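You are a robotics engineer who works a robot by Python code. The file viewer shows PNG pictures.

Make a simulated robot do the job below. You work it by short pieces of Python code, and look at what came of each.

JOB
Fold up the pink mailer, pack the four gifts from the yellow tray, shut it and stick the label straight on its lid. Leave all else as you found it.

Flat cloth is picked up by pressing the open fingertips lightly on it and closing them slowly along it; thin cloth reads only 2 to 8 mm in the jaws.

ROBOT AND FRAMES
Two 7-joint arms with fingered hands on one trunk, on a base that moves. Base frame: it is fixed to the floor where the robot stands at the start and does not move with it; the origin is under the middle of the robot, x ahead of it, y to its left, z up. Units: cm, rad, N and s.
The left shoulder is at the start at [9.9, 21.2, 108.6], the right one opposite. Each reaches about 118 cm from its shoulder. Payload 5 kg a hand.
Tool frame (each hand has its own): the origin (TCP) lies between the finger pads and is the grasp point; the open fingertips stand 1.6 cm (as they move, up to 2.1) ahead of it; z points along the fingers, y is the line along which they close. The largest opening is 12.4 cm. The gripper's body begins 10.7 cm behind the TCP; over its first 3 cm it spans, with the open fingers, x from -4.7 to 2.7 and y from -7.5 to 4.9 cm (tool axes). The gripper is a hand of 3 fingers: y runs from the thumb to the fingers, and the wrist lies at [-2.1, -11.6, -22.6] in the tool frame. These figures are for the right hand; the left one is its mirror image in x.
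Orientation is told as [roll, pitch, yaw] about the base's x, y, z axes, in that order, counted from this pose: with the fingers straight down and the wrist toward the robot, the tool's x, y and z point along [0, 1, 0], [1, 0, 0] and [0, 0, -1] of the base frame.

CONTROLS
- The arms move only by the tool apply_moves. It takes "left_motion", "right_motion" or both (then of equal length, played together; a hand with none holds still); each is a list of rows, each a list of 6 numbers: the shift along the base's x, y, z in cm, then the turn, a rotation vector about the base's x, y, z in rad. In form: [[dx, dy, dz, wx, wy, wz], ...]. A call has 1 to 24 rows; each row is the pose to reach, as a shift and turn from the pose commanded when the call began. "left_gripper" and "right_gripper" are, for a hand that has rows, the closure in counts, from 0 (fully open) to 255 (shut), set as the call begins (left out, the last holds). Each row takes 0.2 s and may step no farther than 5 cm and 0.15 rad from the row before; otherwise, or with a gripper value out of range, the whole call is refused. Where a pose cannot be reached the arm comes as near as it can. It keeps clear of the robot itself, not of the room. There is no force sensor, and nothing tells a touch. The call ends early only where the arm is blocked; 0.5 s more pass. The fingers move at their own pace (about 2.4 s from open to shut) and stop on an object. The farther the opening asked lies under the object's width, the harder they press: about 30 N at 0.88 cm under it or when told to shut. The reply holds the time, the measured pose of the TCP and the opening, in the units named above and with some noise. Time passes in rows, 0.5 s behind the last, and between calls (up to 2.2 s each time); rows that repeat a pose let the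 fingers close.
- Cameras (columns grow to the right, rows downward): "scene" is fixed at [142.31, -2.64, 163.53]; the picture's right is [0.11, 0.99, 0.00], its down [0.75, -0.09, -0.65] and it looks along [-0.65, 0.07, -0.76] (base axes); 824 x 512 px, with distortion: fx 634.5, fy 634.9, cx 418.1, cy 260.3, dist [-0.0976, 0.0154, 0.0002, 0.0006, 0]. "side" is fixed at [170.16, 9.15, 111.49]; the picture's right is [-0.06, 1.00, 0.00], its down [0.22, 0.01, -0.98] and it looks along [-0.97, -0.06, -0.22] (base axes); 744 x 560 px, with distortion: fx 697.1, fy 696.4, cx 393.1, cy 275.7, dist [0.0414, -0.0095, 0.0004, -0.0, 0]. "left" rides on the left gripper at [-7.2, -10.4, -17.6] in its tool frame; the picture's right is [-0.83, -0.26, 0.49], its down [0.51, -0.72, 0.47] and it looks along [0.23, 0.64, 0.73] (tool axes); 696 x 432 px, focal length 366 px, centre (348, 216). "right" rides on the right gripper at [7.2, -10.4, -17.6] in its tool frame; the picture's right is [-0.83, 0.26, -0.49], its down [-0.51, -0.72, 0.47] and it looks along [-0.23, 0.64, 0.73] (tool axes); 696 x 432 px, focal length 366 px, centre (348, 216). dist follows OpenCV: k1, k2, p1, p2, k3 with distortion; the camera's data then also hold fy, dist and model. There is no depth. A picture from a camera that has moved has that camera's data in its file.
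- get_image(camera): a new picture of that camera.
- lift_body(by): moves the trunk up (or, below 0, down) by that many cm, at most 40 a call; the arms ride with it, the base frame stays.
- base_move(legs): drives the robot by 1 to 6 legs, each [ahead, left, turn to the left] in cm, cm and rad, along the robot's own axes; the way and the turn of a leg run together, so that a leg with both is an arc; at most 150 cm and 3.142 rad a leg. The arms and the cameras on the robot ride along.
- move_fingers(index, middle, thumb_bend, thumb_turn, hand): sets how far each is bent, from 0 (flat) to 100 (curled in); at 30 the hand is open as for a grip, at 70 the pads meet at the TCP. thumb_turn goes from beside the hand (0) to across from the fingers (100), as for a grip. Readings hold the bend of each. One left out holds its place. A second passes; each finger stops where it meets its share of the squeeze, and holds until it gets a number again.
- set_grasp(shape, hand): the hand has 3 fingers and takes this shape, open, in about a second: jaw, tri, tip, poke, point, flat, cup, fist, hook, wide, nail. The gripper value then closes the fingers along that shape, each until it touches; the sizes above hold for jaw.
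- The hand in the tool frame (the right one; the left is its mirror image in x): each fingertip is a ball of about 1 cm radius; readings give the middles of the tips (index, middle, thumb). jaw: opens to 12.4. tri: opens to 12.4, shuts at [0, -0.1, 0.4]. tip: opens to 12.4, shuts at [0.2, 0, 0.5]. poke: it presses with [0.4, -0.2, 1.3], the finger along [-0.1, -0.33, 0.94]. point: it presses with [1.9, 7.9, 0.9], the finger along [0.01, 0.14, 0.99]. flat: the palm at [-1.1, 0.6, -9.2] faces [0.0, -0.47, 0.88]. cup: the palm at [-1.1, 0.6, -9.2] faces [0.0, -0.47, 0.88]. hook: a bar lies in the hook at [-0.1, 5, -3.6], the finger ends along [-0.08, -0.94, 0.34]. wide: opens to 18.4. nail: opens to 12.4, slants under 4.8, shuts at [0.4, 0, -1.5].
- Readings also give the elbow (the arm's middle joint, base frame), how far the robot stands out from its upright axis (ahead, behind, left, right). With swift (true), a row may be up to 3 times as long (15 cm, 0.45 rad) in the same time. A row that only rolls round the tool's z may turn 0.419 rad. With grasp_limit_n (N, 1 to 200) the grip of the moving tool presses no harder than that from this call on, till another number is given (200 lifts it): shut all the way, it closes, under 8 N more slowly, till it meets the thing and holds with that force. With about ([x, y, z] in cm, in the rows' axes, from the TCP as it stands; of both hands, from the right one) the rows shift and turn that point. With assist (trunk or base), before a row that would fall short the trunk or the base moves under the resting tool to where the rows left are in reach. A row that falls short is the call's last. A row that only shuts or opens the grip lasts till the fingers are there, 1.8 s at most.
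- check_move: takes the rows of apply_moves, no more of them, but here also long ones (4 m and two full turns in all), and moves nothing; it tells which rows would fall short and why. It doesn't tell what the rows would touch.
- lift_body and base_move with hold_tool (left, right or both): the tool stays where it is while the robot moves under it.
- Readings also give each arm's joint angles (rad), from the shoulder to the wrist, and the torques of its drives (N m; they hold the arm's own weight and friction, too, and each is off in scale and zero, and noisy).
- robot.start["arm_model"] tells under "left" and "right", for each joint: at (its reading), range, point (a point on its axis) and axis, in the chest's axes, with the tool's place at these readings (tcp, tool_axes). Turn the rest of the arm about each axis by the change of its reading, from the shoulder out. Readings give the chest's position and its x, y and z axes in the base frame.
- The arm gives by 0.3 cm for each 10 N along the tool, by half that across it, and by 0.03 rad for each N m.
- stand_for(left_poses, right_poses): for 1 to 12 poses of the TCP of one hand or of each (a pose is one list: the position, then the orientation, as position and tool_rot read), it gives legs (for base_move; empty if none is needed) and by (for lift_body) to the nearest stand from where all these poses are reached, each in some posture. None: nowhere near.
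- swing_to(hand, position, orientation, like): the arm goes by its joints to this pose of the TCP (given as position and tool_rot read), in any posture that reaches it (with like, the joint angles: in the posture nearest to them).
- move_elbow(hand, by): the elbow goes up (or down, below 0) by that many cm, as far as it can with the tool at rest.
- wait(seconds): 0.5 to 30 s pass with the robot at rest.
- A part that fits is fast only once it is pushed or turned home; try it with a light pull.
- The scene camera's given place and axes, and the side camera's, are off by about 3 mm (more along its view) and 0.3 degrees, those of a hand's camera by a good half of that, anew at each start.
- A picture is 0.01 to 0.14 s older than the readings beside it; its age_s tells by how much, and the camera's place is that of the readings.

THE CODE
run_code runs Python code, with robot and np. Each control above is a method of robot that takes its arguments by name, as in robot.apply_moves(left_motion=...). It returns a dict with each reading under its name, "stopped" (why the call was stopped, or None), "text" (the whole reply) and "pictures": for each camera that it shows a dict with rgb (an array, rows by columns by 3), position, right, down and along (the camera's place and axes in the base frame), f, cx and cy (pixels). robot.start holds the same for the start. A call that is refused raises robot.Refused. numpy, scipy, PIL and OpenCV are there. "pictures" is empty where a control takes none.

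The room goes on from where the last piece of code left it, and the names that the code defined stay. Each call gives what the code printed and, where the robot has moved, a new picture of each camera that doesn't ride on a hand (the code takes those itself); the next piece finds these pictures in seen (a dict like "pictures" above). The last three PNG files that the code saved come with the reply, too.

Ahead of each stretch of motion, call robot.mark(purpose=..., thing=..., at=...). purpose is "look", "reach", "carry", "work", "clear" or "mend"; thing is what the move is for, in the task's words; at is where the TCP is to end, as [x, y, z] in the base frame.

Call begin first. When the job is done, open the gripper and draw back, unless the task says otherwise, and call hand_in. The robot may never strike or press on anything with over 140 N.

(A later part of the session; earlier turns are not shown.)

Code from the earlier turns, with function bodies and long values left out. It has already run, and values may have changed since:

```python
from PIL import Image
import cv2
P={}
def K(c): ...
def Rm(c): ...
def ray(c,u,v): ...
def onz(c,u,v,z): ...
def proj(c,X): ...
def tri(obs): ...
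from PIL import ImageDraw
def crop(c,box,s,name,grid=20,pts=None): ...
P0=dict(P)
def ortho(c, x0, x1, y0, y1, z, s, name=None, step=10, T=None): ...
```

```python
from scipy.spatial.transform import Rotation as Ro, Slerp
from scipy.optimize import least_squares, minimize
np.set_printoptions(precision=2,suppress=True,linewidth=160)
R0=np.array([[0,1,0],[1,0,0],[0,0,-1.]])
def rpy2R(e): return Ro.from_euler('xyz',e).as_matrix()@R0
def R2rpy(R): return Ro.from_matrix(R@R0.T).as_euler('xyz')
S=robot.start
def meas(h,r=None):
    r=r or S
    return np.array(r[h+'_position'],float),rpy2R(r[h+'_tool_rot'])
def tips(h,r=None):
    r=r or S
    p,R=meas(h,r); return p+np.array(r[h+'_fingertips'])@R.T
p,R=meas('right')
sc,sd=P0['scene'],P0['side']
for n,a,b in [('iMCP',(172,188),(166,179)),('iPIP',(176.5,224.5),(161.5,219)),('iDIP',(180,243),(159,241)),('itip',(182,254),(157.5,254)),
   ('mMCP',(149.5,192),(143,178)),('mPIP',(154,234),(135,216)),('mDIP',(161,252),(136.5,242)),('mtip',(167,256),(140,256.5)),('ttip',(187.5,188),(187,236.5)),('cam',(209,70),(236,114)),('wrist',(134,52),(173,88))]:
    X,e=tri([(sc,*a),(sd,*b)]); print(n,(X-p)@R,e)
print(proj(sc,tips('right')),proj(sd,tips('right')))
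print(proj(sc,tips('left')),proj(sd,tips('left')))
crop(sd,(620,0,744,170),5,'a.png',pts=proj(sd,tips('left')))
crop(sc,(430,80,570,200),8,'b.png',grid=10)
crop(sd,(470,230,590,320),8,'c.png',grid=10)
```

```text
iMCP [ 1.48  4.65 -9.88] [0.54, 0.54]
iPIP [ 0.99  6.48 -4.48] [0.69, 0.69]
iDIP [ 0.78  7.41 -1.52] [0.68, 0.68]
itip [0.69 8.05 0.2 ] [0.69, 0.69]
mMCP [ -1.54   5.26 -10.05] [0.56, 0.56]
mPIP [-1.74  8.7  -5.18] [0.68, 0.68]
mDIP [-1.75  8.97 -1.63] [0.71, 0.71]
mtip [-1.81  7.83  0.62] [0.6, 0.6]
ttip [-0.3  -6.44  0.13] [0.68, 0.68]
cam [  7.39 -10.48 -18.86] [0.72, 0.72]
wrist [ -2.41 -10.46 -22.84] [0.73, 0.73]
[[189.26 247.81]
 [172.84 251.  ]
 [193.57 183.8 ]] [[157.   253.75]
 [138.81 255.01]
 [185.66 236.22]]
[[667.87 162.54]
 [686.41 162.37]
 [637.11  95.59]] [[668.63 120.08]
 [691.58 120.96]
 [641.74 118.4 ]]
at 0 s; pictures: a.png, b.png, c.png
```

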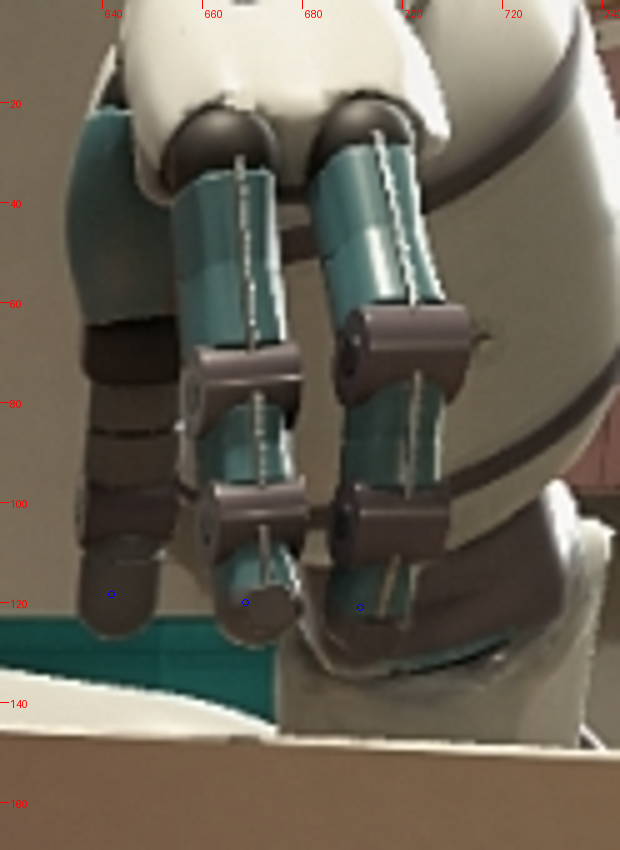

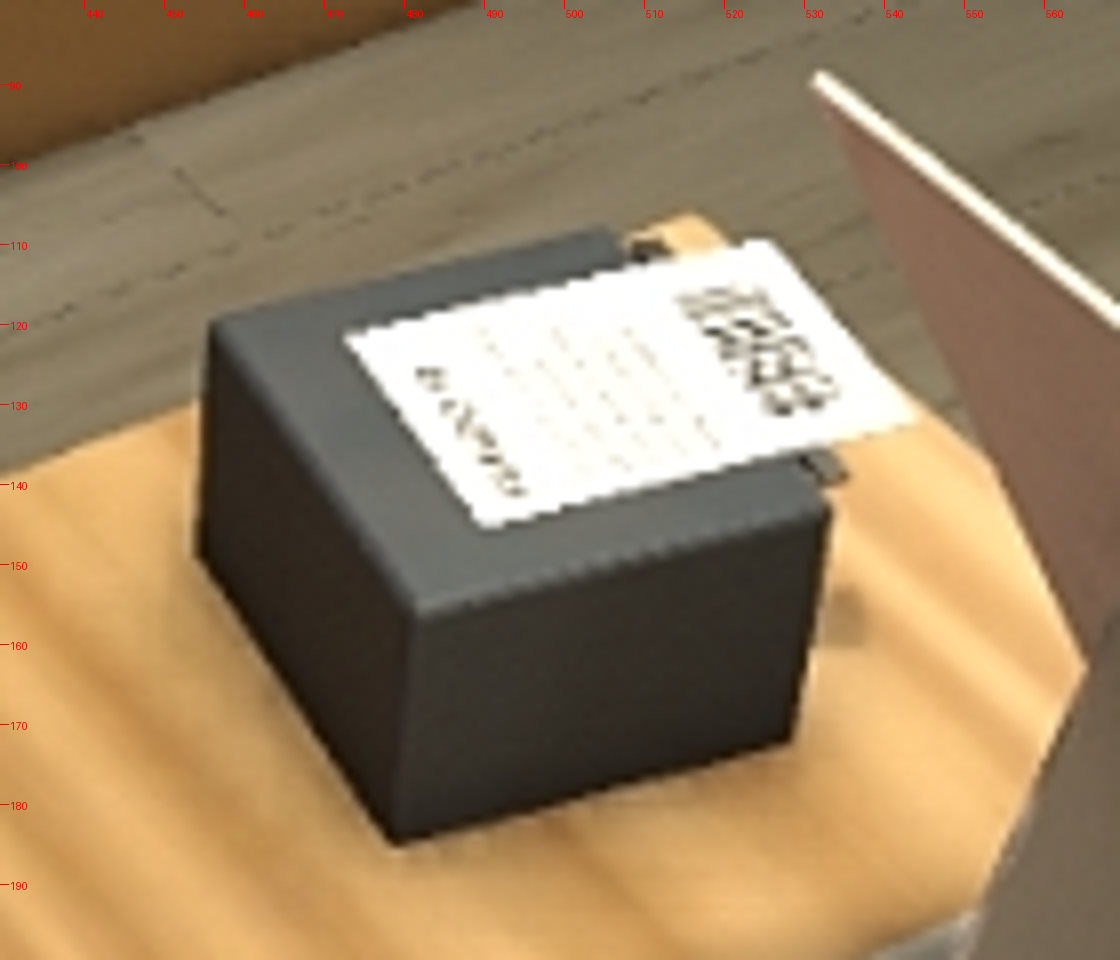

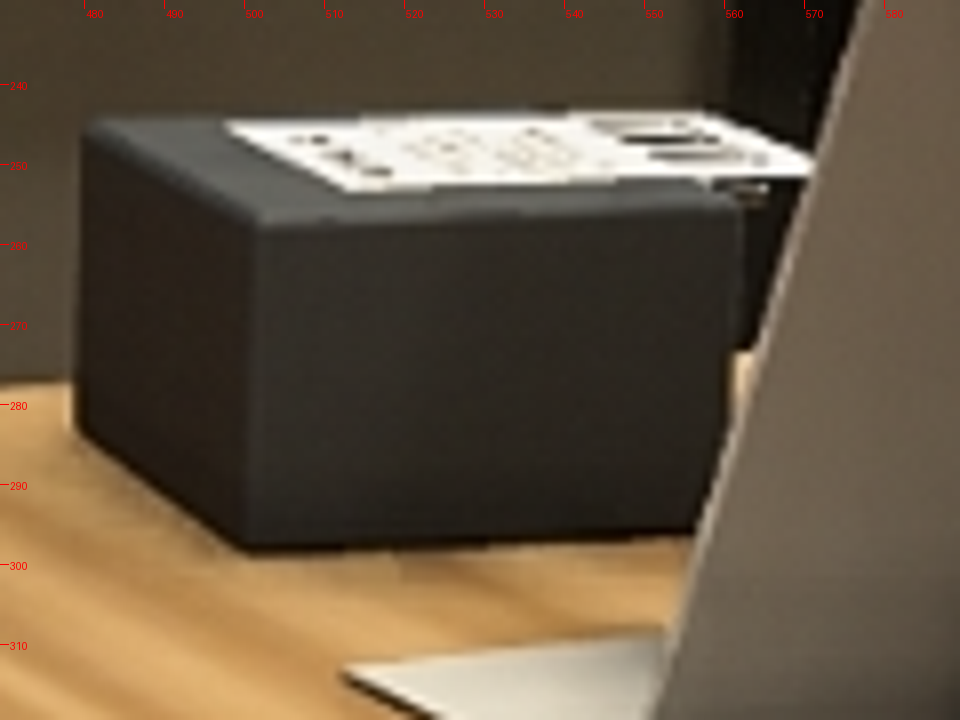

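```python
B1=onz(sc,531.5,90,108.1);B2=onz(sc,753,270,108.1);B3=onz(sc,748,338,82.3);B4=B3+(B1-B2)
print(B1,B2,B3,B4)
for n,a,b in [('L1',(472.5,121.5),(497.5,244.5)),('L2',(490,145),(513.5,253)),('L4',(524.5,109),(557.5,243.5)),('blk top',(481.5,155),(501.5,257)),('blk bot',(479,184.5),(500.5,298))]:
    print(n,*tri([(sc,*a),(sd,*b)]))
CAMT={}
for h in ('left','right'):
    p,R=meas(h);c=P0[h]
    CAMT[h]=(R.T@(c['position']-p),R.T@Rm(c).T)
    print(h,CAMT[h])
def camat(h,p,R):
    t,M=CAMT[h];A=R@M
    return dict(position=p+R@t,right=A[:,0],down=A[:,1],along=A[:,2],f=366.,cx=348.,cy=216.)
nb=np.cross(B2-B1,B4-B1);nb/=np.linalg.norm(nb);nb*=np.sign(nb[1]);print(nb)
BC=np.array([B1,B2,B3,B4])
def cost(x):
    p=x[:3];R=rpy2R(x[3:]);c=camat('left',p,R);uv=proj(c,BC)
    e=0
    for u,v in uv:
        e+=max(0,u-680)**2+max(0,15-v)**2+max(0,v-415)**2+min(max(0,365-u),max(0,v-95))**2+max(0,30-u)**2
    d=c['position']-BC.mean(0);ang=np.arccos(d@nb/np.linalg.norm(d))
    return e*.01+max(0,ang-.7)**2*500+np.sum((p-meas('left')[0])**2)/100+np.sum(x[3:]**2)*8+max(0,8-(p-B1)@nb)**2
best=None
for yaw in(-.5,-1,-1.5):
    r=minimize(cost,[70,60,110,0,0,yaw],method='Powell')
    c=camat('left',r.x[:3],rpy2R(r.x[3:]));print(r.x,r.fun,c['position'],proj(c,BC).ravel())
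```

```text
[ 63.26  23.75 108.1 ] [101.    41.45 108.1 ] [94.87 54.79 82.3 ] [57.14 37.09 82.3 ]
L1 [45.9  19.61 89.72] [0.75, 0.75]
L2 [52.93 21.68 89.5 ] [0.77, 0.77]
L4 [42.61 30.66 89.4 ] [0.85, 0.85]
blk top [55.29 19.57 89.26] [0.67, 0.67]
blk bot [55.55 19.59 82.29] [0.69, 0.69]
left (array([ -7.32, -10.36, -17.63]), array([[-0.83,  0.51,  0.23],
       [-0.26, -0.72,  0.64],
       [ 0.49,  0.47,  0.73]]))
right (array([  7.25, -10.45, -17.6 ]), array([[-0.83, -0.51, -0.23],
       [ 0.26, -0.72,  0.64],
       [-0.49,  0.47,  0.73]]))
[-0.37  0.79  0.49]
[ 62.87  52.74 115.47   0.09  -0.07  -0.36] 6.4174211316108 [ 48.95  48.49 131.58] [681.43  14.75 303.45  96.54 362.01 256.23 657.13 323.22]
[ 63.8   52.62 116.29   0.1   -0.03  -0.38] 6.498703636666107 [ 50.35  48.26 132.78] [682.05  14.53 297.51  97.58 360.87 255.01 656.53 314.53]
[ 62.88  52.74 115.48   0.09  -0.07  -0.36] 6.417448635450409 [ 48.96  48.49 131.6 ] [681.43  14.74 303.41  96.49 362.   256.17 657.07 323.1 ]
at 0 s; pictures: none, as the robot has not moved
```

```python
CMD={h:meas(h) for h in('left','right')}
CMD['left']=(CMD['left'][0],rpy2R([0,0,0]));CMD['right']=(CMD['right'][0],rpy2R([0,0,0]))
def rv(R): return Ro.from_matrix(R).as_rotvec()
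def ang(A,B): return np.linalg.norm(rv(A@B.T))
def dense(start,wps,lin=4.0,rot=0.13):
    """polyline through waypoints -> (cumulative cost, poses)"""
    pts=[start]+list(wps);c=[0]
    for a,b in zip(pts[:-1],pts[1:]):
        c.append(c[-1]+max(np.linalg.norm(b[0]-a[0])/lin,ang(b[1],a[1])/rot,1e-6))
    return np.array(c),pts
def sample(c,pts,n,ease=True):
    t=np.arange(1,n+1)/n
    sl=Slerp(c,Ro.from_matrix([p[1] for p in pts]));Pp=np.array([p[0] for p in pts])
    s=np.clip(t*c[-1],0,c[-1])
    return [(np.array([np.interp(x,c,Pp[:,k]) for k in range(3)]),sl(x).as_matrix()) for x in s]
def torows(h,poses,base=None):
    p0,Rr=base or CMD[h]
    return [[float(x) for x in np.r_[p-p0,rv(R@Rr.T)]] for p,R in poses]
def show(r,hs=('left','right')):
    if r.get('stopped'): print('STOPPED',r['stopped'])
    for h in hs:
        p,R=meas(h,r);print(h,p,R2rpy(R),'err',p-CMD[h][0],'%.3f'%ang(R,CMD[h][1]),'w',r[h+'_gripper_width'],r[h+'_bend'],'elb',r[h+'_elbow'])
def play(left=None,right=None,lg=None,rg=None,quiet=False,**kw):
    """left/right: equal-length lists of poses, one per row"""
    global S
    n=len(left or right);i=0
    while i<n:
        a={}
        for h,ps,g in(('left',left,lg),('right',right,rg)):
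            if ps:
                a[h+'_motion']=torows(h,ps[i:i+24])
                if g is not None and i==0: a[h+'_gripper']=int(g)
        S=robot.apply_moves(**a,**kw)
        for h,ps in(('left',left),('right',right)):
            if ps: CMD[h]=ps[i:i+24][-1]
        i+=24
        if S.get('stopped'):
            print(S['text'][:600]);break
    if not quiet: show(S,[h for h,ps in(('left',left),('right',right)) if ps])
    return S
def plan(left=None,right=None,lin=4.0,rot=0.13,nmin=1):
    D={h:dense(CMD[h],w,lin,rot) for h,w in(('left',left),('right',right)) if w}
    n=max(nmin,int(np.ceil(max(d[0][-1] for d in D.values())-1e-6)))
    return {h:sample(*D[h],n) for h in D}
def go(left=None,right=None,lin=4.0,rot=0.13,nmin=1,**kw):
    return play(**plan(left,right,lin,rot,nmin),**kw)
def chk(left=None,right=None,lin=4.,rot=.13):
    pl=plan(left,right,lin,rot);n=len(next(iter(pl.values())))
    idx=np.unique(np.linspace(0,n-1,min(n,24)).round().astype(int))
    r=robot.check_move(**{h+'_motion':torows(h,[pl[h][i] for i in idx]) for h in pl});print(n,'rows:',r['text'][:900])
def pose(p,e): return np.array(p,float),rpy2R(e)
def pic(c):
    return robot.get_image(camera=c)['pictures'][c]
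def save(c,name,s=2):
    im=Image.fromarray(c['rgb']);im.resize((int(im.width*s),int(im.height*s)),Image.BICUBIC).save(name)
LOG=[]
def snap(cams=('scene','side','left','right')):
    d={c:pic(c) for c in cams};d['S']=S;LOG.append(d);return d
LOG.append(dict(P0,S=robot.start))
W=[pose([68,46,114],[0,0,-.3]),pose([58,53,112],[0,-.15,-.6])]
c=camat('left',*W[-1]);print(c['position'],proj(c,BC))
chk(left=W)
```

```text
[ 43.23  54.23 127.88] [[515.48  30.57]
 [235.1  136.44]
 [302.49 292.78]
 [564.8  296.05]]
7 rows: every row is in reach
left fingertips at the last pose, as now bent (base frame): [[63.4, 48.2, 112.6], [64.8, 50.3, 112.5], [52.2, 56.9, 110.7]]
at 0 s; pictures: scene, side
```

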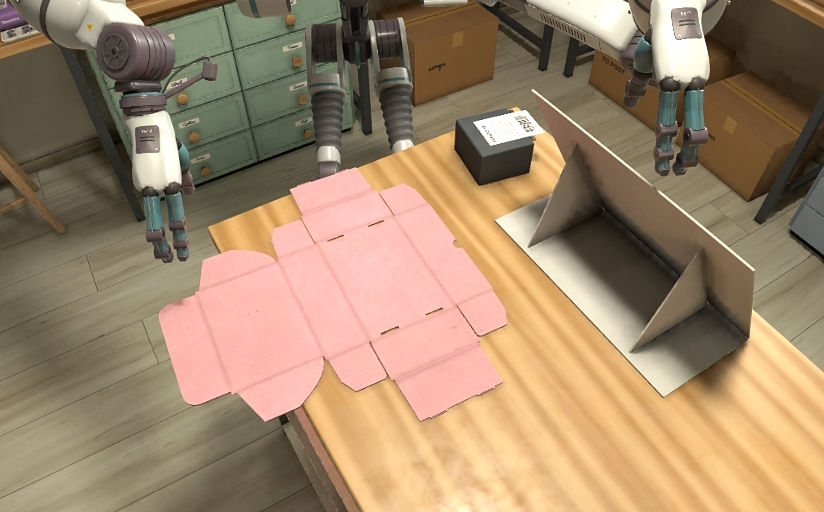

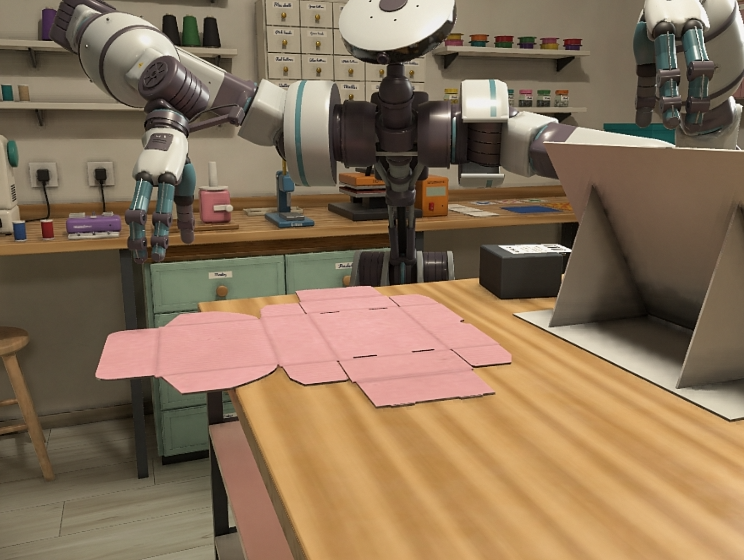

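```python
W=[pose([62,53,113.5],[0.08,-.07,-.38])]
print(proj(camat('left',*W[-1]),BC))
robot.mark(purpose='look',thing='folding instructions of the mailer',at=[62,53,113.5])
go(left=W)
d=snap()
save(d['left'],'a.png',2.4)
# rectify board
c=d['left'];uv=proj(c,np.array([B2,B1,B4,B3]))
Wd,Hd=1500,1060
M=cv2.getPerspectiveTransform(uv.astype('f4'),np.array([[60,60],[Wd-60,60],[Wd-60,Hd-60],[60,Hd-60]],'f4'))
Image.fromarray(cv2.warpPerspective(c['rgb'],M,(Wd,Hd),flags=cv2.INTER_CUBIC)).save('b.png')
```

```text
[[656.54 -10.22]
 [287.57  88.72]
 [350.01 251.51]
 [642.6  307.48]]
left [ 61.92  53.   113.44] [ 0.08 -0.07 -0.38] err [-0.08  0.   -0.06] 0.004 w 12.38 [30.0, 30.0, 30.0, 97.0] elb [16.78, 68.73, 107.45]
at 2 s; pictures: scene, side, a.png, b.png
```

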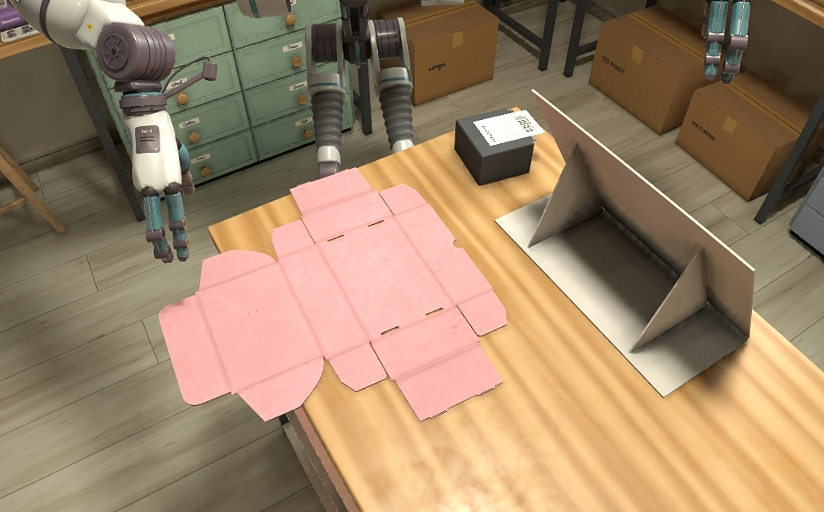

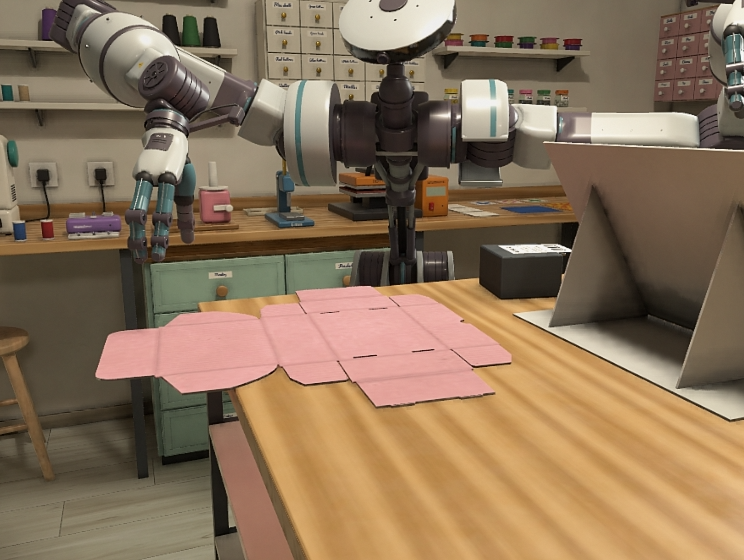

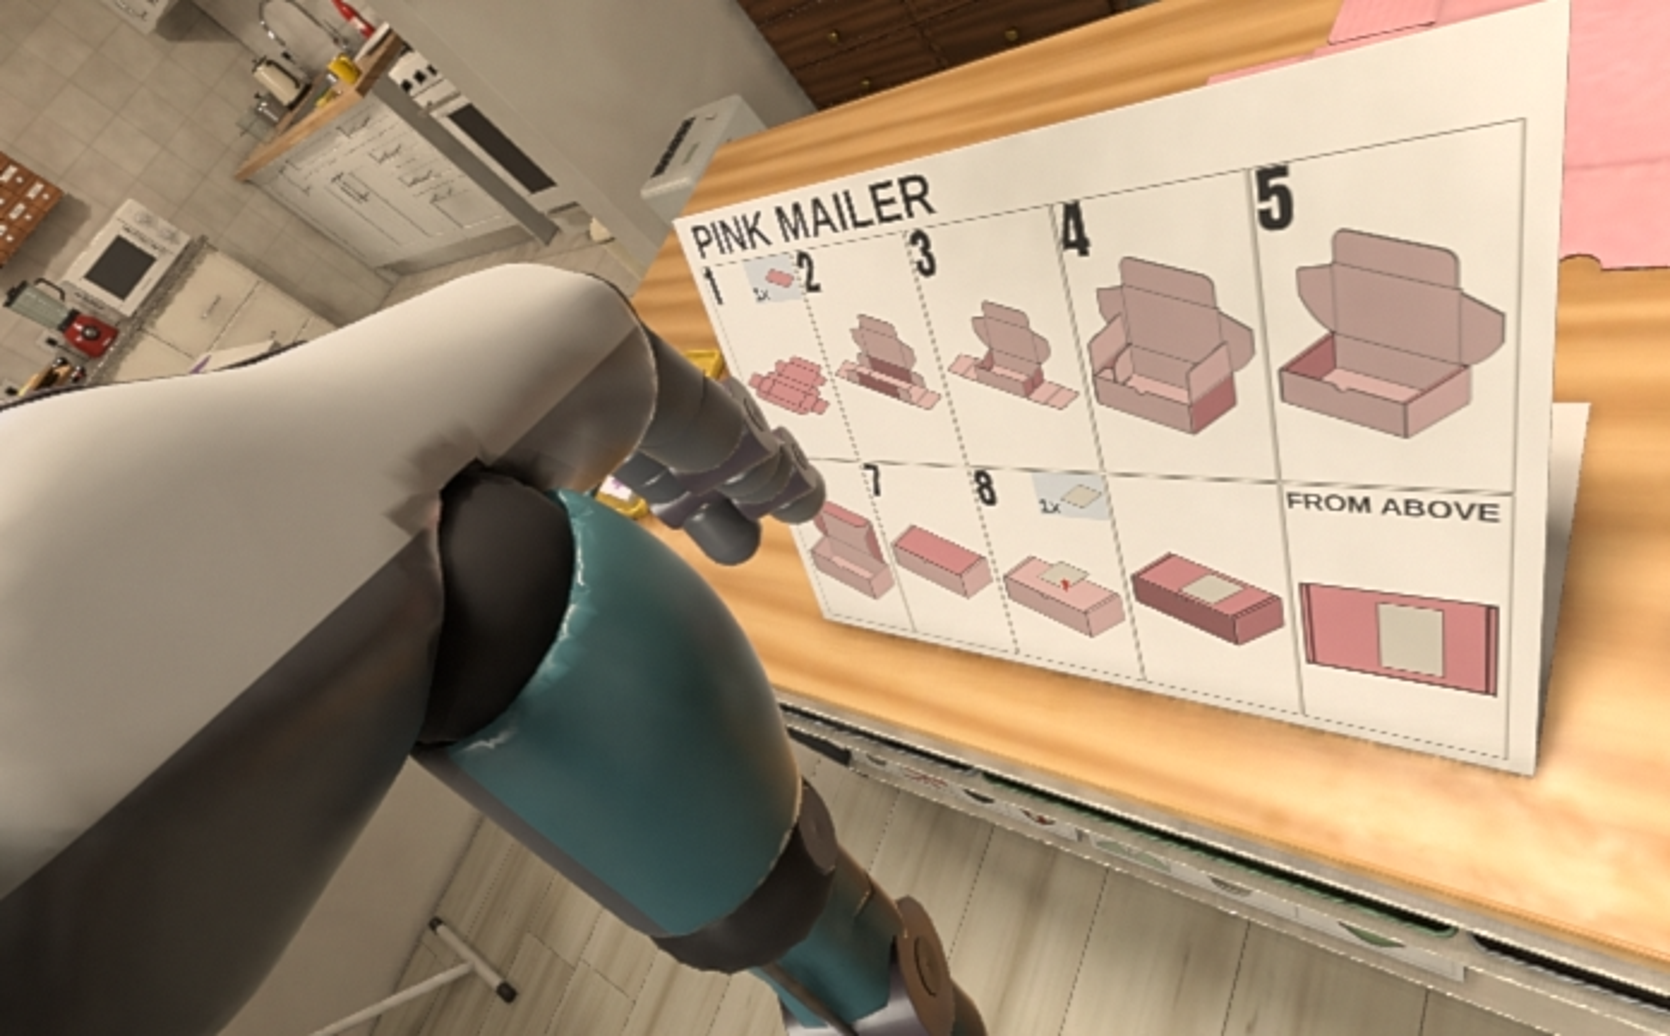

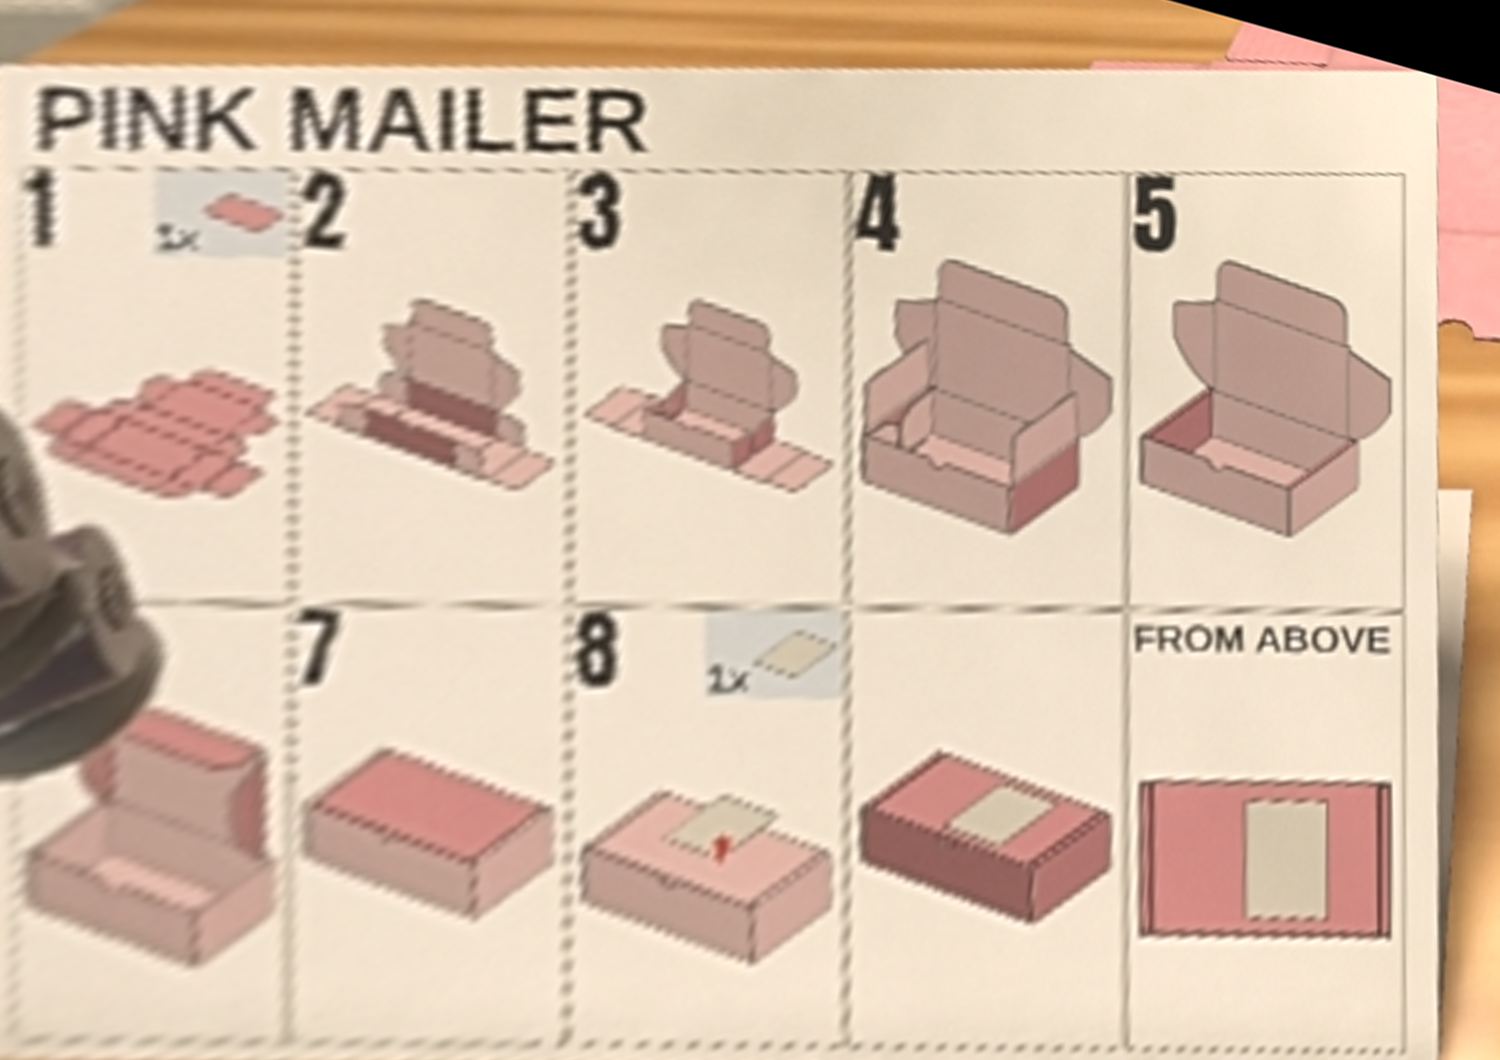

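```python
crop(P0['right'],(0,0,380,380),4,'a.png')
```

```text
at 2 s; pictures: a.png
```

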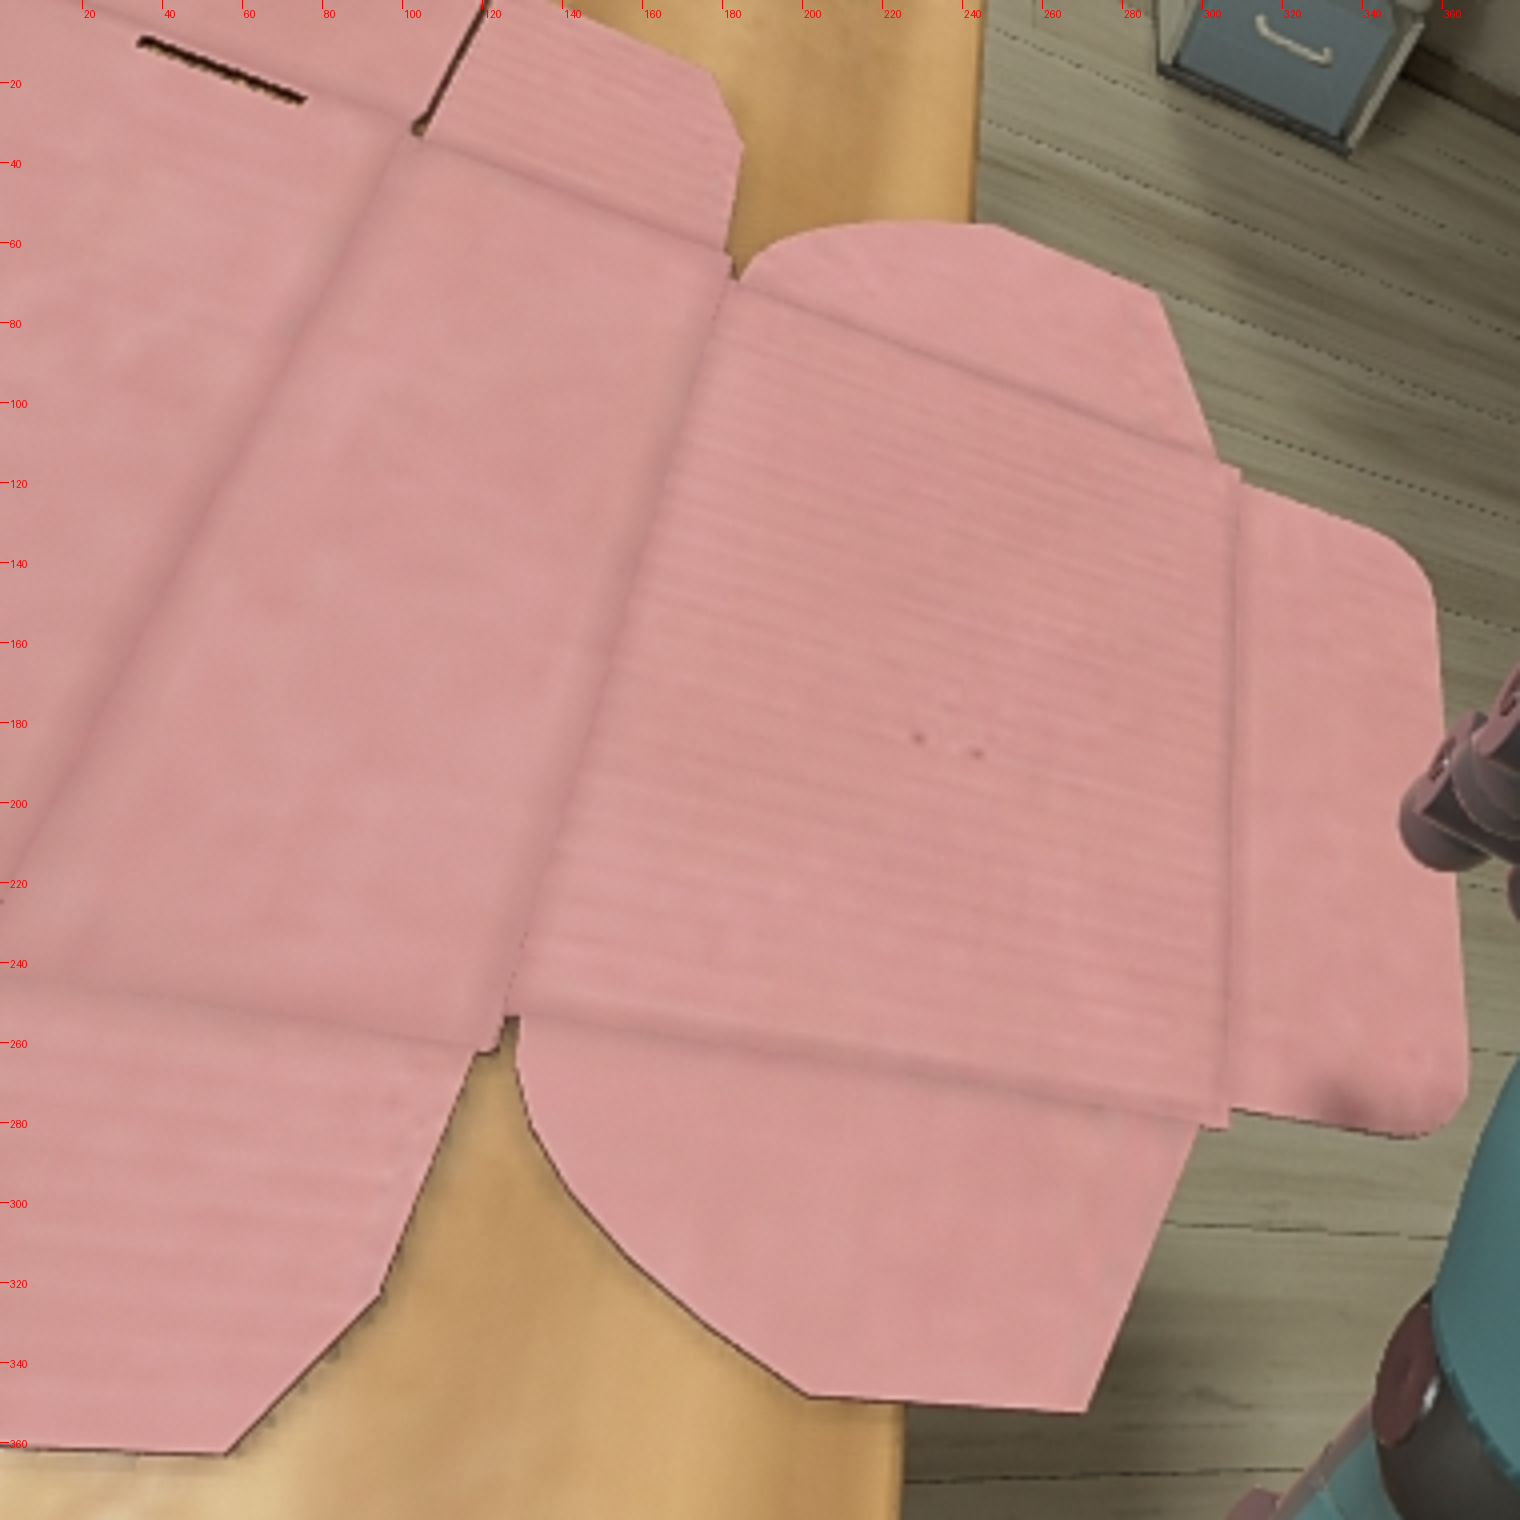

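```python
f_sc=lambda X,Y:(X/4+139.5,Y/4+149.5)
f_sd=lambda X,Y:(X/3+79.5,Y/3+229.5)
f_l0=lambda X,Y:(X/3+229.5,Y/3+89.5)
f_r0=lambda X,Y:(X/4-.5,Y/4-.5)
f_l1=lambda X,Y:(X/2.4-.5,Y/2.4-.5)
F={ # on-blank features
's1a':dict(sc=(751,364),sd=(721,250)),'s1b':dict(sc=(815,342),sd=(777,244)),
's2a':dict(sc=(913,305),sd=(868,238)),'s2b':dict(sc=(975,283),sd=(921,234)),
's3a':dict(sc=(964,736),sd=(820,383),r0=(305,101)),'s3b':dict(sc=(1035,708),sd=(890,376),r0=(139,42)),
's4a':dict(sc=(1142,659),sd=(996,365)),'s4b':dict(sc=(1211,633),sd=(1062,358),l0=(1367,414)),
'nb':dict(sc=(702,374),sd=(680,251)),'nf':dict(sc=(1016,260),sd=(958,229)),
'fb':dict(sc=(919,767),sd=(773,393),r0=(417,135)),'ff':dict(sc=(1267,622),sd=(1112,357),l0=(1313,452)),
'fib':dict(sc=(1122,1085),sd=(889,529),l0=(1148,39)),'fif':dict(sc=(1451,929),sd=(1245,487),l0=(943,258),l1=(1210,79)),
'nib':dict(sc=(599,158),sd=(646,184)),
'dfar':dict(sc=(501,1085),sd=(306,489),r0=(1157,292)),'dnear':dict(sc=(252,440),sd=(300,253),r0=(1086,1411)),
'lidf':dict(sc=(368,977),sd=(224,440),r0=(1241,469)),'lidn':dict(sc=(221,570),sd=(236,291),r0=(1228,1128)),
'notf':dict(sc=(735,825),sd=(596,404),r0=(737,280)),'notn':dict(sc=(551,448),sd=(541,266),r0=(511,1017)),
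'efb1':dict(sc=(866,965),sd=(675,463),r0=(711,70)),'efb2':dict(sc=(803,927),sd=(630,443),r0=(744,146)),
'enb1':dict(sc=(532,317),r0=(226,1453)),'enb2':dict(sc=(525,360),r0=(379,1294)),
'eff1':dict(sc=(1468,697),sd=(1294,396),l0=(1031,458)),'eff2':dict(sc=(1462,632),sd=(1294,373),l0=(1071,517)),
'spot1':dict(sc=(467,643),r0=(918,738)),'spot2':dict(sc=(434,655),r0=(977,753)),
'spot3':dict(sc=(1258,708),l0=(1246,356)),'spot4':dict(sc=(1365,720),l0=(1122,389)),
}
OBS=[]
fn=dict(sc=f_sc,sd=f_sd,l0=f_l0,r0=f_r0,l1=f_l1)
for k,v in F.items():
    for c,uv in v.items(): OBS.append((k,c,fn[c](*uv)))
G={'tc':dict(sc=f_sc(272,308),sd=f_sd(355,217)),'B1':dict(sc=(531,89),sd=(542.5,142.5),l1=f_l1(1570,-4)),
   'B2':dict(sc=(754,270),l1=f_l1(675,220)),'bb':dict(sc=f_sc(1419,283),sd=f_sd(1299,252),l1=f_l1(1591,403)),
   'L1':dict(sc=(472.3,121.2),sd=(497.2,244.3)),'L2':dict(sc=(489.7,145),sd=(513,253)),'L4':dict(sc=(524.5,108.8),sd=(557.5,243.2))}
for k,v in G.items():
    for c,uv in v.items(): OBS.append((k,c,uv))
KN=[('sc',tips('right',robot.start)[2],(188.4,188.3)),('sd',tips('right',robot.start)[2],(187.3,236.8)),
    ('sc',tips('left',robot.start)[2],(630.1,99.5)),('sd',tips('left',robot.start)[2],(643.1,119.1)),
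    ('sd',tips('left',robot.start)[0],(670,120.5)),('sd',tips('right',robot.start)[0],(157.5,253.8))]
def adj(c,x,local=True):
    d=dict(c);M=Rm(c).T
    d['position']=np.array(c['position'])+M@x[:3];M=M@Ro.from_rotvec(x[3:6]).as_matrix()
    d['right'],d['down'],d['along']=M.T;return d
RAW=dict(sc=P0['scene'],sd=P0['side'],l0=P0['left'],r0=P0['right'],l1=LOG[1]['left'])
ci=dict(sc=0,sd=1,l0=2,l1=2,r0=3)
fk=list(F);gk=list(G)
x0=np.r_[np.zeros(24),82.3,np.concatenate([onz(sc,*f_sc(*F[k]['sc']),82.3)[:2] for k in fk]),np.concatenate([tri([(RAW[c],*uv) for c,uv in G[k].items()])[0] for k in gk])]
def unpack(x):
    C={c:adj(RAW[c],x[6*ci[c]:6*ci[c]+6]) for c in RAW}
    X={k:np.r_[x[25+2*i:27+2*i],x[24]] for i,k in enumerate(fk)}
    o=25+2*len(fk);X.update({k:x[o+3*i:o+3*i+3] for i,k in enumerate(gk)});return C,X
def res(x):
    C,X=unpack(x);r=[]
    for k,c,uv in OBS: r+=list((proj(C[c],X[k])[0]-uv)/.6)
    for c,Xk,uv in KN: r+=list((proj(C[c],Xk)[0]-uv)/.7)
    pr=np.array([.3,.3,.5,.0052,.0052,.0052]);r+=list(x[:24]/np.r_[pr,pr,pr*.6,pr*.6])
    return np.array(r)
sol=least_squares(res,x0,loss='soft_l1');x=sol.x;C,X=unpack(x)
print(x[:24].reshape(4,6)*[1,1,1,57.3,57.3,57.3],'z',x[24],'rms',np.sqrt(np.mean(sol.fun**2)))
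cov=np.linalg.inv(sol.jac.T@sol.jac);print('sd z',np.sqrt(cov[24,24]),np.sqrt(np.diag(cov))[25:27])
rr=sol.fun[:2*len(OBS)].reshape(-1,2)*.6
print([(o[0],o[1],r.round(1).tolist()) for o,r in zip(OBS,rr) if np.abs(r).max()>1.0]);print(sol.fun[2*len(OBS):-24]*.7)
CAL={'scene':x[0:6],'side':x[6:12],'left':x[12:18],'right':x[18:24]}
def pic(c):
    raw=robot.get_image(camera=c)['pictures'][c];d=adj(raw,CAL[c]);d['raw']=raw;return d
O=(X['nb']+X['nf']+X['fb']+X['ff'])/4;u=(X['fb']+X['ff']-X['nb']-X['nf']);th=np.arctan2(u[1],u[0]);print(O,np.degrees(th))
Rb=Ro.from_euler('z',th).as_matrix()
for k in X: print(k,(X[k]-O)@Rb,end='; ')
ortho(C['sc'],-30,30,-42,20,0,24,'a.png',step=5,T=lambda Y:Y@Rb.T+O)
```

```text
[[ 0.23 -0.06 -0.08  0.35  0.39  0.16]
 [ 0.01  0.05  0.    0.06 -0.1  -0.04]
 [ 0.18  0.01 -0.08 -0.15 -0.02  0.01]
 [ 0.03 -0.03 -0.06  0.04 -0.04 -0.13]] z 82.26382372346596 rms 6.366778565080633
sd z 0.07405837164474108 [0.18 0.1 ]
[('fif', 'l1', [-23.6, 52.5])]
[-0.75  0.28 -0.3  -0.29 -0.07  0.28  0.06 -0.25  0.07 -0.02  0.85  0.17]
[74.2   0.11 82.26] 20.251192508244188
s1a [-10.98  -5.5    0.  ]; s1b [-10.97  -2.5    0.  ]; s2a [-11.03   2.37   0.  ]; s2b [-11.02   5.35   0.  ]; s3a [11.08 -5.47  0.  ]; s3b [11.02 -2.4   0.  ]; s4a [10.87  2.4   0.  ]; s4b [10.99  5.43  0.  ]; nb [-11.4  -7.6   0. ]; nf [-11.49   7.6    0.  ]; fb [11.49 -7.61  0.  ]; ff [11.41  7.61  0.  ]; fib [26.85 -6.76  0.  ]; fif [26.77  6.85  0.  ]; nib [-26.65  -6.99   0.  ]; dfar [ 17.09 -26.25   0.  ]; dnear [-16.69 -26.4    0.  ]; lidf [ 10.77 -29.27   0.  ]; lidn [-10.34 -29.33   0.  ]; notf [ 10.73 -14.92   0.  ]; notn [-10.46 -14.92   0.  ]; efb1 [ 18.46 -12.87   0.  ]; efb2 [ 15.93 -14.22   0.  ]; enb1 [-18.13 -13.01   0.  ]; enb2 [-15.62 -14.28   0.  ]; eff1 [18.19 13.01  0.  ];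 eff2 [15.61 14.3   0.  ]; spot1 [ -2.02 -21.27   0.  ]; spot2 [ -2.01 -22.65   0.  ]; spot3 [15.06  5.31  0.  ]; spot4 [17.45  8.74  0.  ]; tc [-24.31 -23.52  -0.21]; B1 [-2.33 27.19 26.18]; B2 [39.69 30.5  26.14]; bb [-2.07 23.19 -0.03]; L1 [-20.53  28.93   7.57]; L2 [-13.1   28.37   7.32]; L4 [-19.68  40.53   7.32];
at 2 s; pictures: a.png
```

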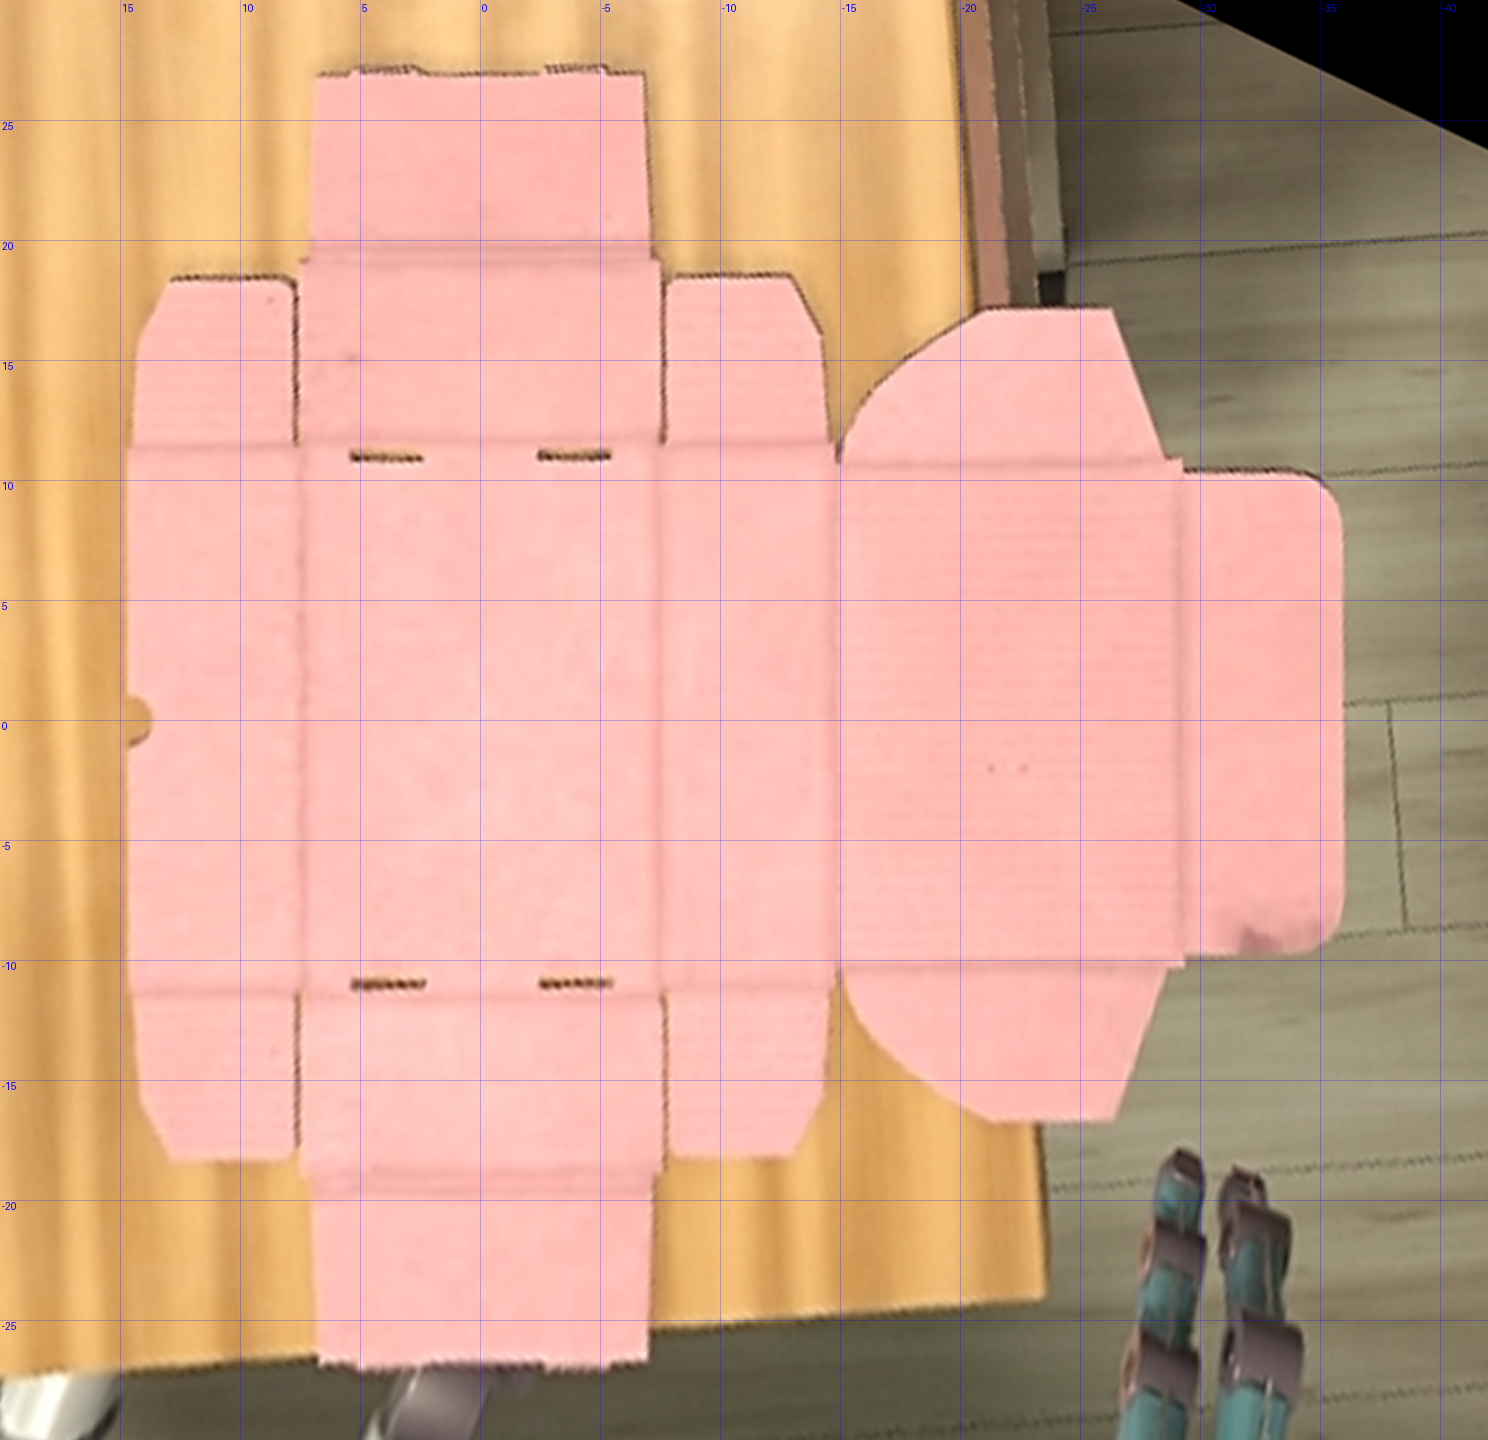

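```python
OBS=[o for o in OBS if not(o[0]=='fif' and o[1]=='l1')]
sol=least_squares(res,x,loss='soft_l1');x=sol.x;C,X=unpack(x)
CAL={'scene':x[0:6],'side':x[6:12],'left':x[12:18],'right':x[18:24]}
print(x[:24].reshape(4,6)*[1,1,1,57.3,57.3,57.3],x[24])
O=(X['nb']+X['nf']+X['fb']+X['ff'])/4;ZT=x[24]-0.18
AM=robot.start['arm_model']
def chest(r=None):
    r=r or S
    return np.array(r['chest position'],float),np.array(r['chest axes'],float).T
def fk(h,q,r=None):
    m=AM[h];Rr=np.eye(3);t=np.zeros(3);pts=[];axs=[]
    for i in range(7):
        a=np.array(m['axis'][i]);a=a/np.linalg.norm(a);pt=np.array(m['point'][i])
        pts.append(Rr@pt+t);axs.append(Rr@a)
        Ri=Ro.from_rotvec(a*(q[i]-m['at'][i])).as_matrix()
        t=t+Rr@(pt-Ri@pt);Rr=Rr@Ri
    cp,cR=chest(r)
    return cR@(Rr@np.array(m['tcp'])+t)+cp,cR@Rr@np.array(m['tool_axes']).T,np.array(pts)@cR.T+cp,np.array(axs)@cR.T
def ik(h,q,p,R,r=None,it=25):
    q=np.array(q,float);lim=np.array(AM[h]['range'])
    for _ in range(it):
        pp,RR,pts,axs=fk(h,q,r);e=np.r_[(p-pp)/50,rv(R@RR.T)]
        if np.abs(e).max()<1e-3:break
        J=np.vstack([np.cross(axs,pp-pts).T/50,axs.T])
        w=np.ones(7);dq=J.T@np.linalg.solve(J@J.T+1e-4*np.eye(6),e)
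        hit=(q+dq<lim[:,0])|(q+dq>lim[:,1])
        if hit.any():
            w[hit]=1e-3;dq=w*(J.T@np.linalg.solve(J*w@J.T+1e-4*np.eye(6),e))
        q=np.clip(q+dq*min(1,.3/np.abs(dq).max()),lim[:,0],lim[:,1])
    return q,np.abs(e).max()
q=np.array(robot.start['left_joint angles'])
for p_,R_ in sample(*dense(meas('left',robot.start),[CMD['left']]),8): q,e=ik('left',q,p_,R_)
print(q,fk('left',q)[2][3],S['left_joint angles'],S['left_elbow'],fk('left',S['left_joint angles'])[0],S['left_position'],S['chest position'])
BOX={'O':np.r_[O[:2],ZT],'th':np.radians(20.5)}
def RB(): return Ro.from_euler('z',BOX['th']).as_matrix()
def b2w(p): return np.asarray(p,float)@RB().T+BOX['O']
def w2b(p): return (np.asarray(p,float)-BOX['O'])@RB()
# blank model: name:(parent,hinge point,hinge axis (fold positive = inward),polygon)
def mir(pl,su=1,sv=1): return [(su*a,sv*b) for a,b in pl]
PAN={'base':(None,None,None,[(-11.55,-7.4),(11.55,-7.4),(11.55,7.4),(-11.55,7.4)]),
 'front':('base',(0,7.4),(1,0),[(-11.35,7.4),(11.35,7.4),(11.35,14.7),(1.1,14.7),(0,13.7),(-1.1,14.7),(-11.35,14.7)]),
 'back':('base',(0,-7.4),(-1,0),[(-11.35,-7.4),(11.35,-7.4),(11.35,-14.8),(-11.35,-14.8)]),
 'lid':('back',(0,-14.8),(-1,0),[(-10.55,-14.8),(10.55,-14.8),(10.55,-29.25),(-10.55,-29.25)]),
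 'tuck':('lid',(0,-29.2),(-1,0),[(-10.1,-29.2),(10.1,-29.2),(10.1,-33.9),(9.5,-35.3),(8.1,-35.9),(-8.1,-35.9),(-9.5,-35.3),(-10.1,-33.9)])}
for s,n in((1,'F'),(-1,'N')):
    ear=[(11.35,7.8),(17.9,7.8),(18.3,8.2),(18.3,12.95),(15.75,14.25),(11.35,14.5)]
    PAN['ef'+n]=('front',(s*11.35,0),(0,-s),mir(ear,s));PAN['eb'+n]=('back',(s*11.35,0),(0,-s),mir(ear,s,-1))
    PAN['out'+n]=('base',(s*11.55,0),(0,-s),mir([(11.55,-7.55),(19.05,-7.55),(19.05,7.55),(11.55,7.55)],s))
    PAN['br'+n]=('out'+n,(s*19.05,0),(0,-s),mir([(19.05,-7.1),(19.65,-7.1),(19.65,7.1),(19.05,7.1)],s))
    PAN['in'+n]=('br'+n,(s*19.65,0),(0,-s),mir([(19.65,-7.1),(26.75,-6.85),(26.75,6.85),(19.65,7.1)],s))
    PAN['dust'+n]=('lid',(s*10.55,0),(0,-s),mir([(10.55,-15.05),(12,-15.35),(13.3,-16.1),(15,-17.9),(16.9,-21.1),(16.9,-26.3),(10.55,-28.55)],s))
ANG={k:0. for k in PAN}
def panT(k,A):
    par,hp,ax,_=PAN[k]
    if par is None: return np.eye(3),np.zeros(3)
    Rp,tp=panT(par,A);hp=np.r_[hp,.1];Ri=Ro.from_rotvec(np.r_[ax,0]*np.radians(A.get(k,0))).as_matrix()
    return Rp@Ri,tp+Rp@(hp-Ri@hp)
def panpt(k,uv,A=None,z=.1):
    Rr,t=panT(k,A or ANG);return Rr@np.r_[uv,z]+t
def poly(k,A=None):
    Rr,t=panT(k,A or ANG);pl=np.array(PAN[k][3]);return np.c_[pl,np.full(len(pl),.1)]@Rr.T+t
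def over(c,box,s,name,A=None,pts=None,keys=None,grid=20):
    crop(c,box,s,name,grid=grid,pts=None if pts is None else proj(c,pts))
    im=Image.open(name);d=ImageDraw.Draw(im,'RGBA')
    for k in keys or PAN:
        Wp=b2w(poly(k,A))
        for a,b in zip(Wp,np.roll(Wp,-1,0)):
            L=np.linspace(a,b,8);Y=(L-c['position'])@Rm(c).T
            L=L[(Y[:,2]>2)&(np.hypot(Y[:,0],Y[:,1])<1.5*Y[:,2])]
            if len(L)>1: d.line([tuple(z) for z in (proj(c,L)+.5-box[:2])*s],fill=(0,80,255,150),width=1)
    im.save(name)
over(C['sc'],(140,150,530,440),3,'a.png')
BRD=np.array([X['B1'],X['B2'],onz(C['sc'],748,338,ZT),onz(C['l1'],*f_l1(1534,775),ZT)]);print(BRD,w2b(BRD),ZT,O)
```

```text
[[ 0.2  -0.03 -0.09  0.35  0.4   0.16]
 [-0.    0.05 -0.01  0.06 -0.1  -0.04]
 [ 0.14  0.04 -0.05  0.    0.02  0.07]
 [ 0.04 -0.06 -0.04  0.05 -0.03 -0.12]] 82.27943285098033
[ 1.44  1.3  -0.01  1.86  1.52 -1.69 -0.02] [ 21.58  67.32 102.48] [1.534, 1.464, -0.236, 1.864, 1.641, -1.513, -0.021] [16.78, 68.73, 107.45] [ 61.94  53.06 113.41] [61.92, 53.0, 113.44] [8.23, 0.05, 109.85]
[[ 62.6   24.8  108.46]
 [100.95  42.39 108.47]
 [ 94.38  56.21  82.1 ]
 [ 56.32  38.5   82.1 ]] [[-2.25 27.2  26.36]
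 [39.83 30.25 26.37]
 [38.52 45.5   0.  ]
 [-3.34 42.24  0.  ]] 82.09943285098032 [74.24  0.11 82.28]
at 2 s; pictures: a.png
```

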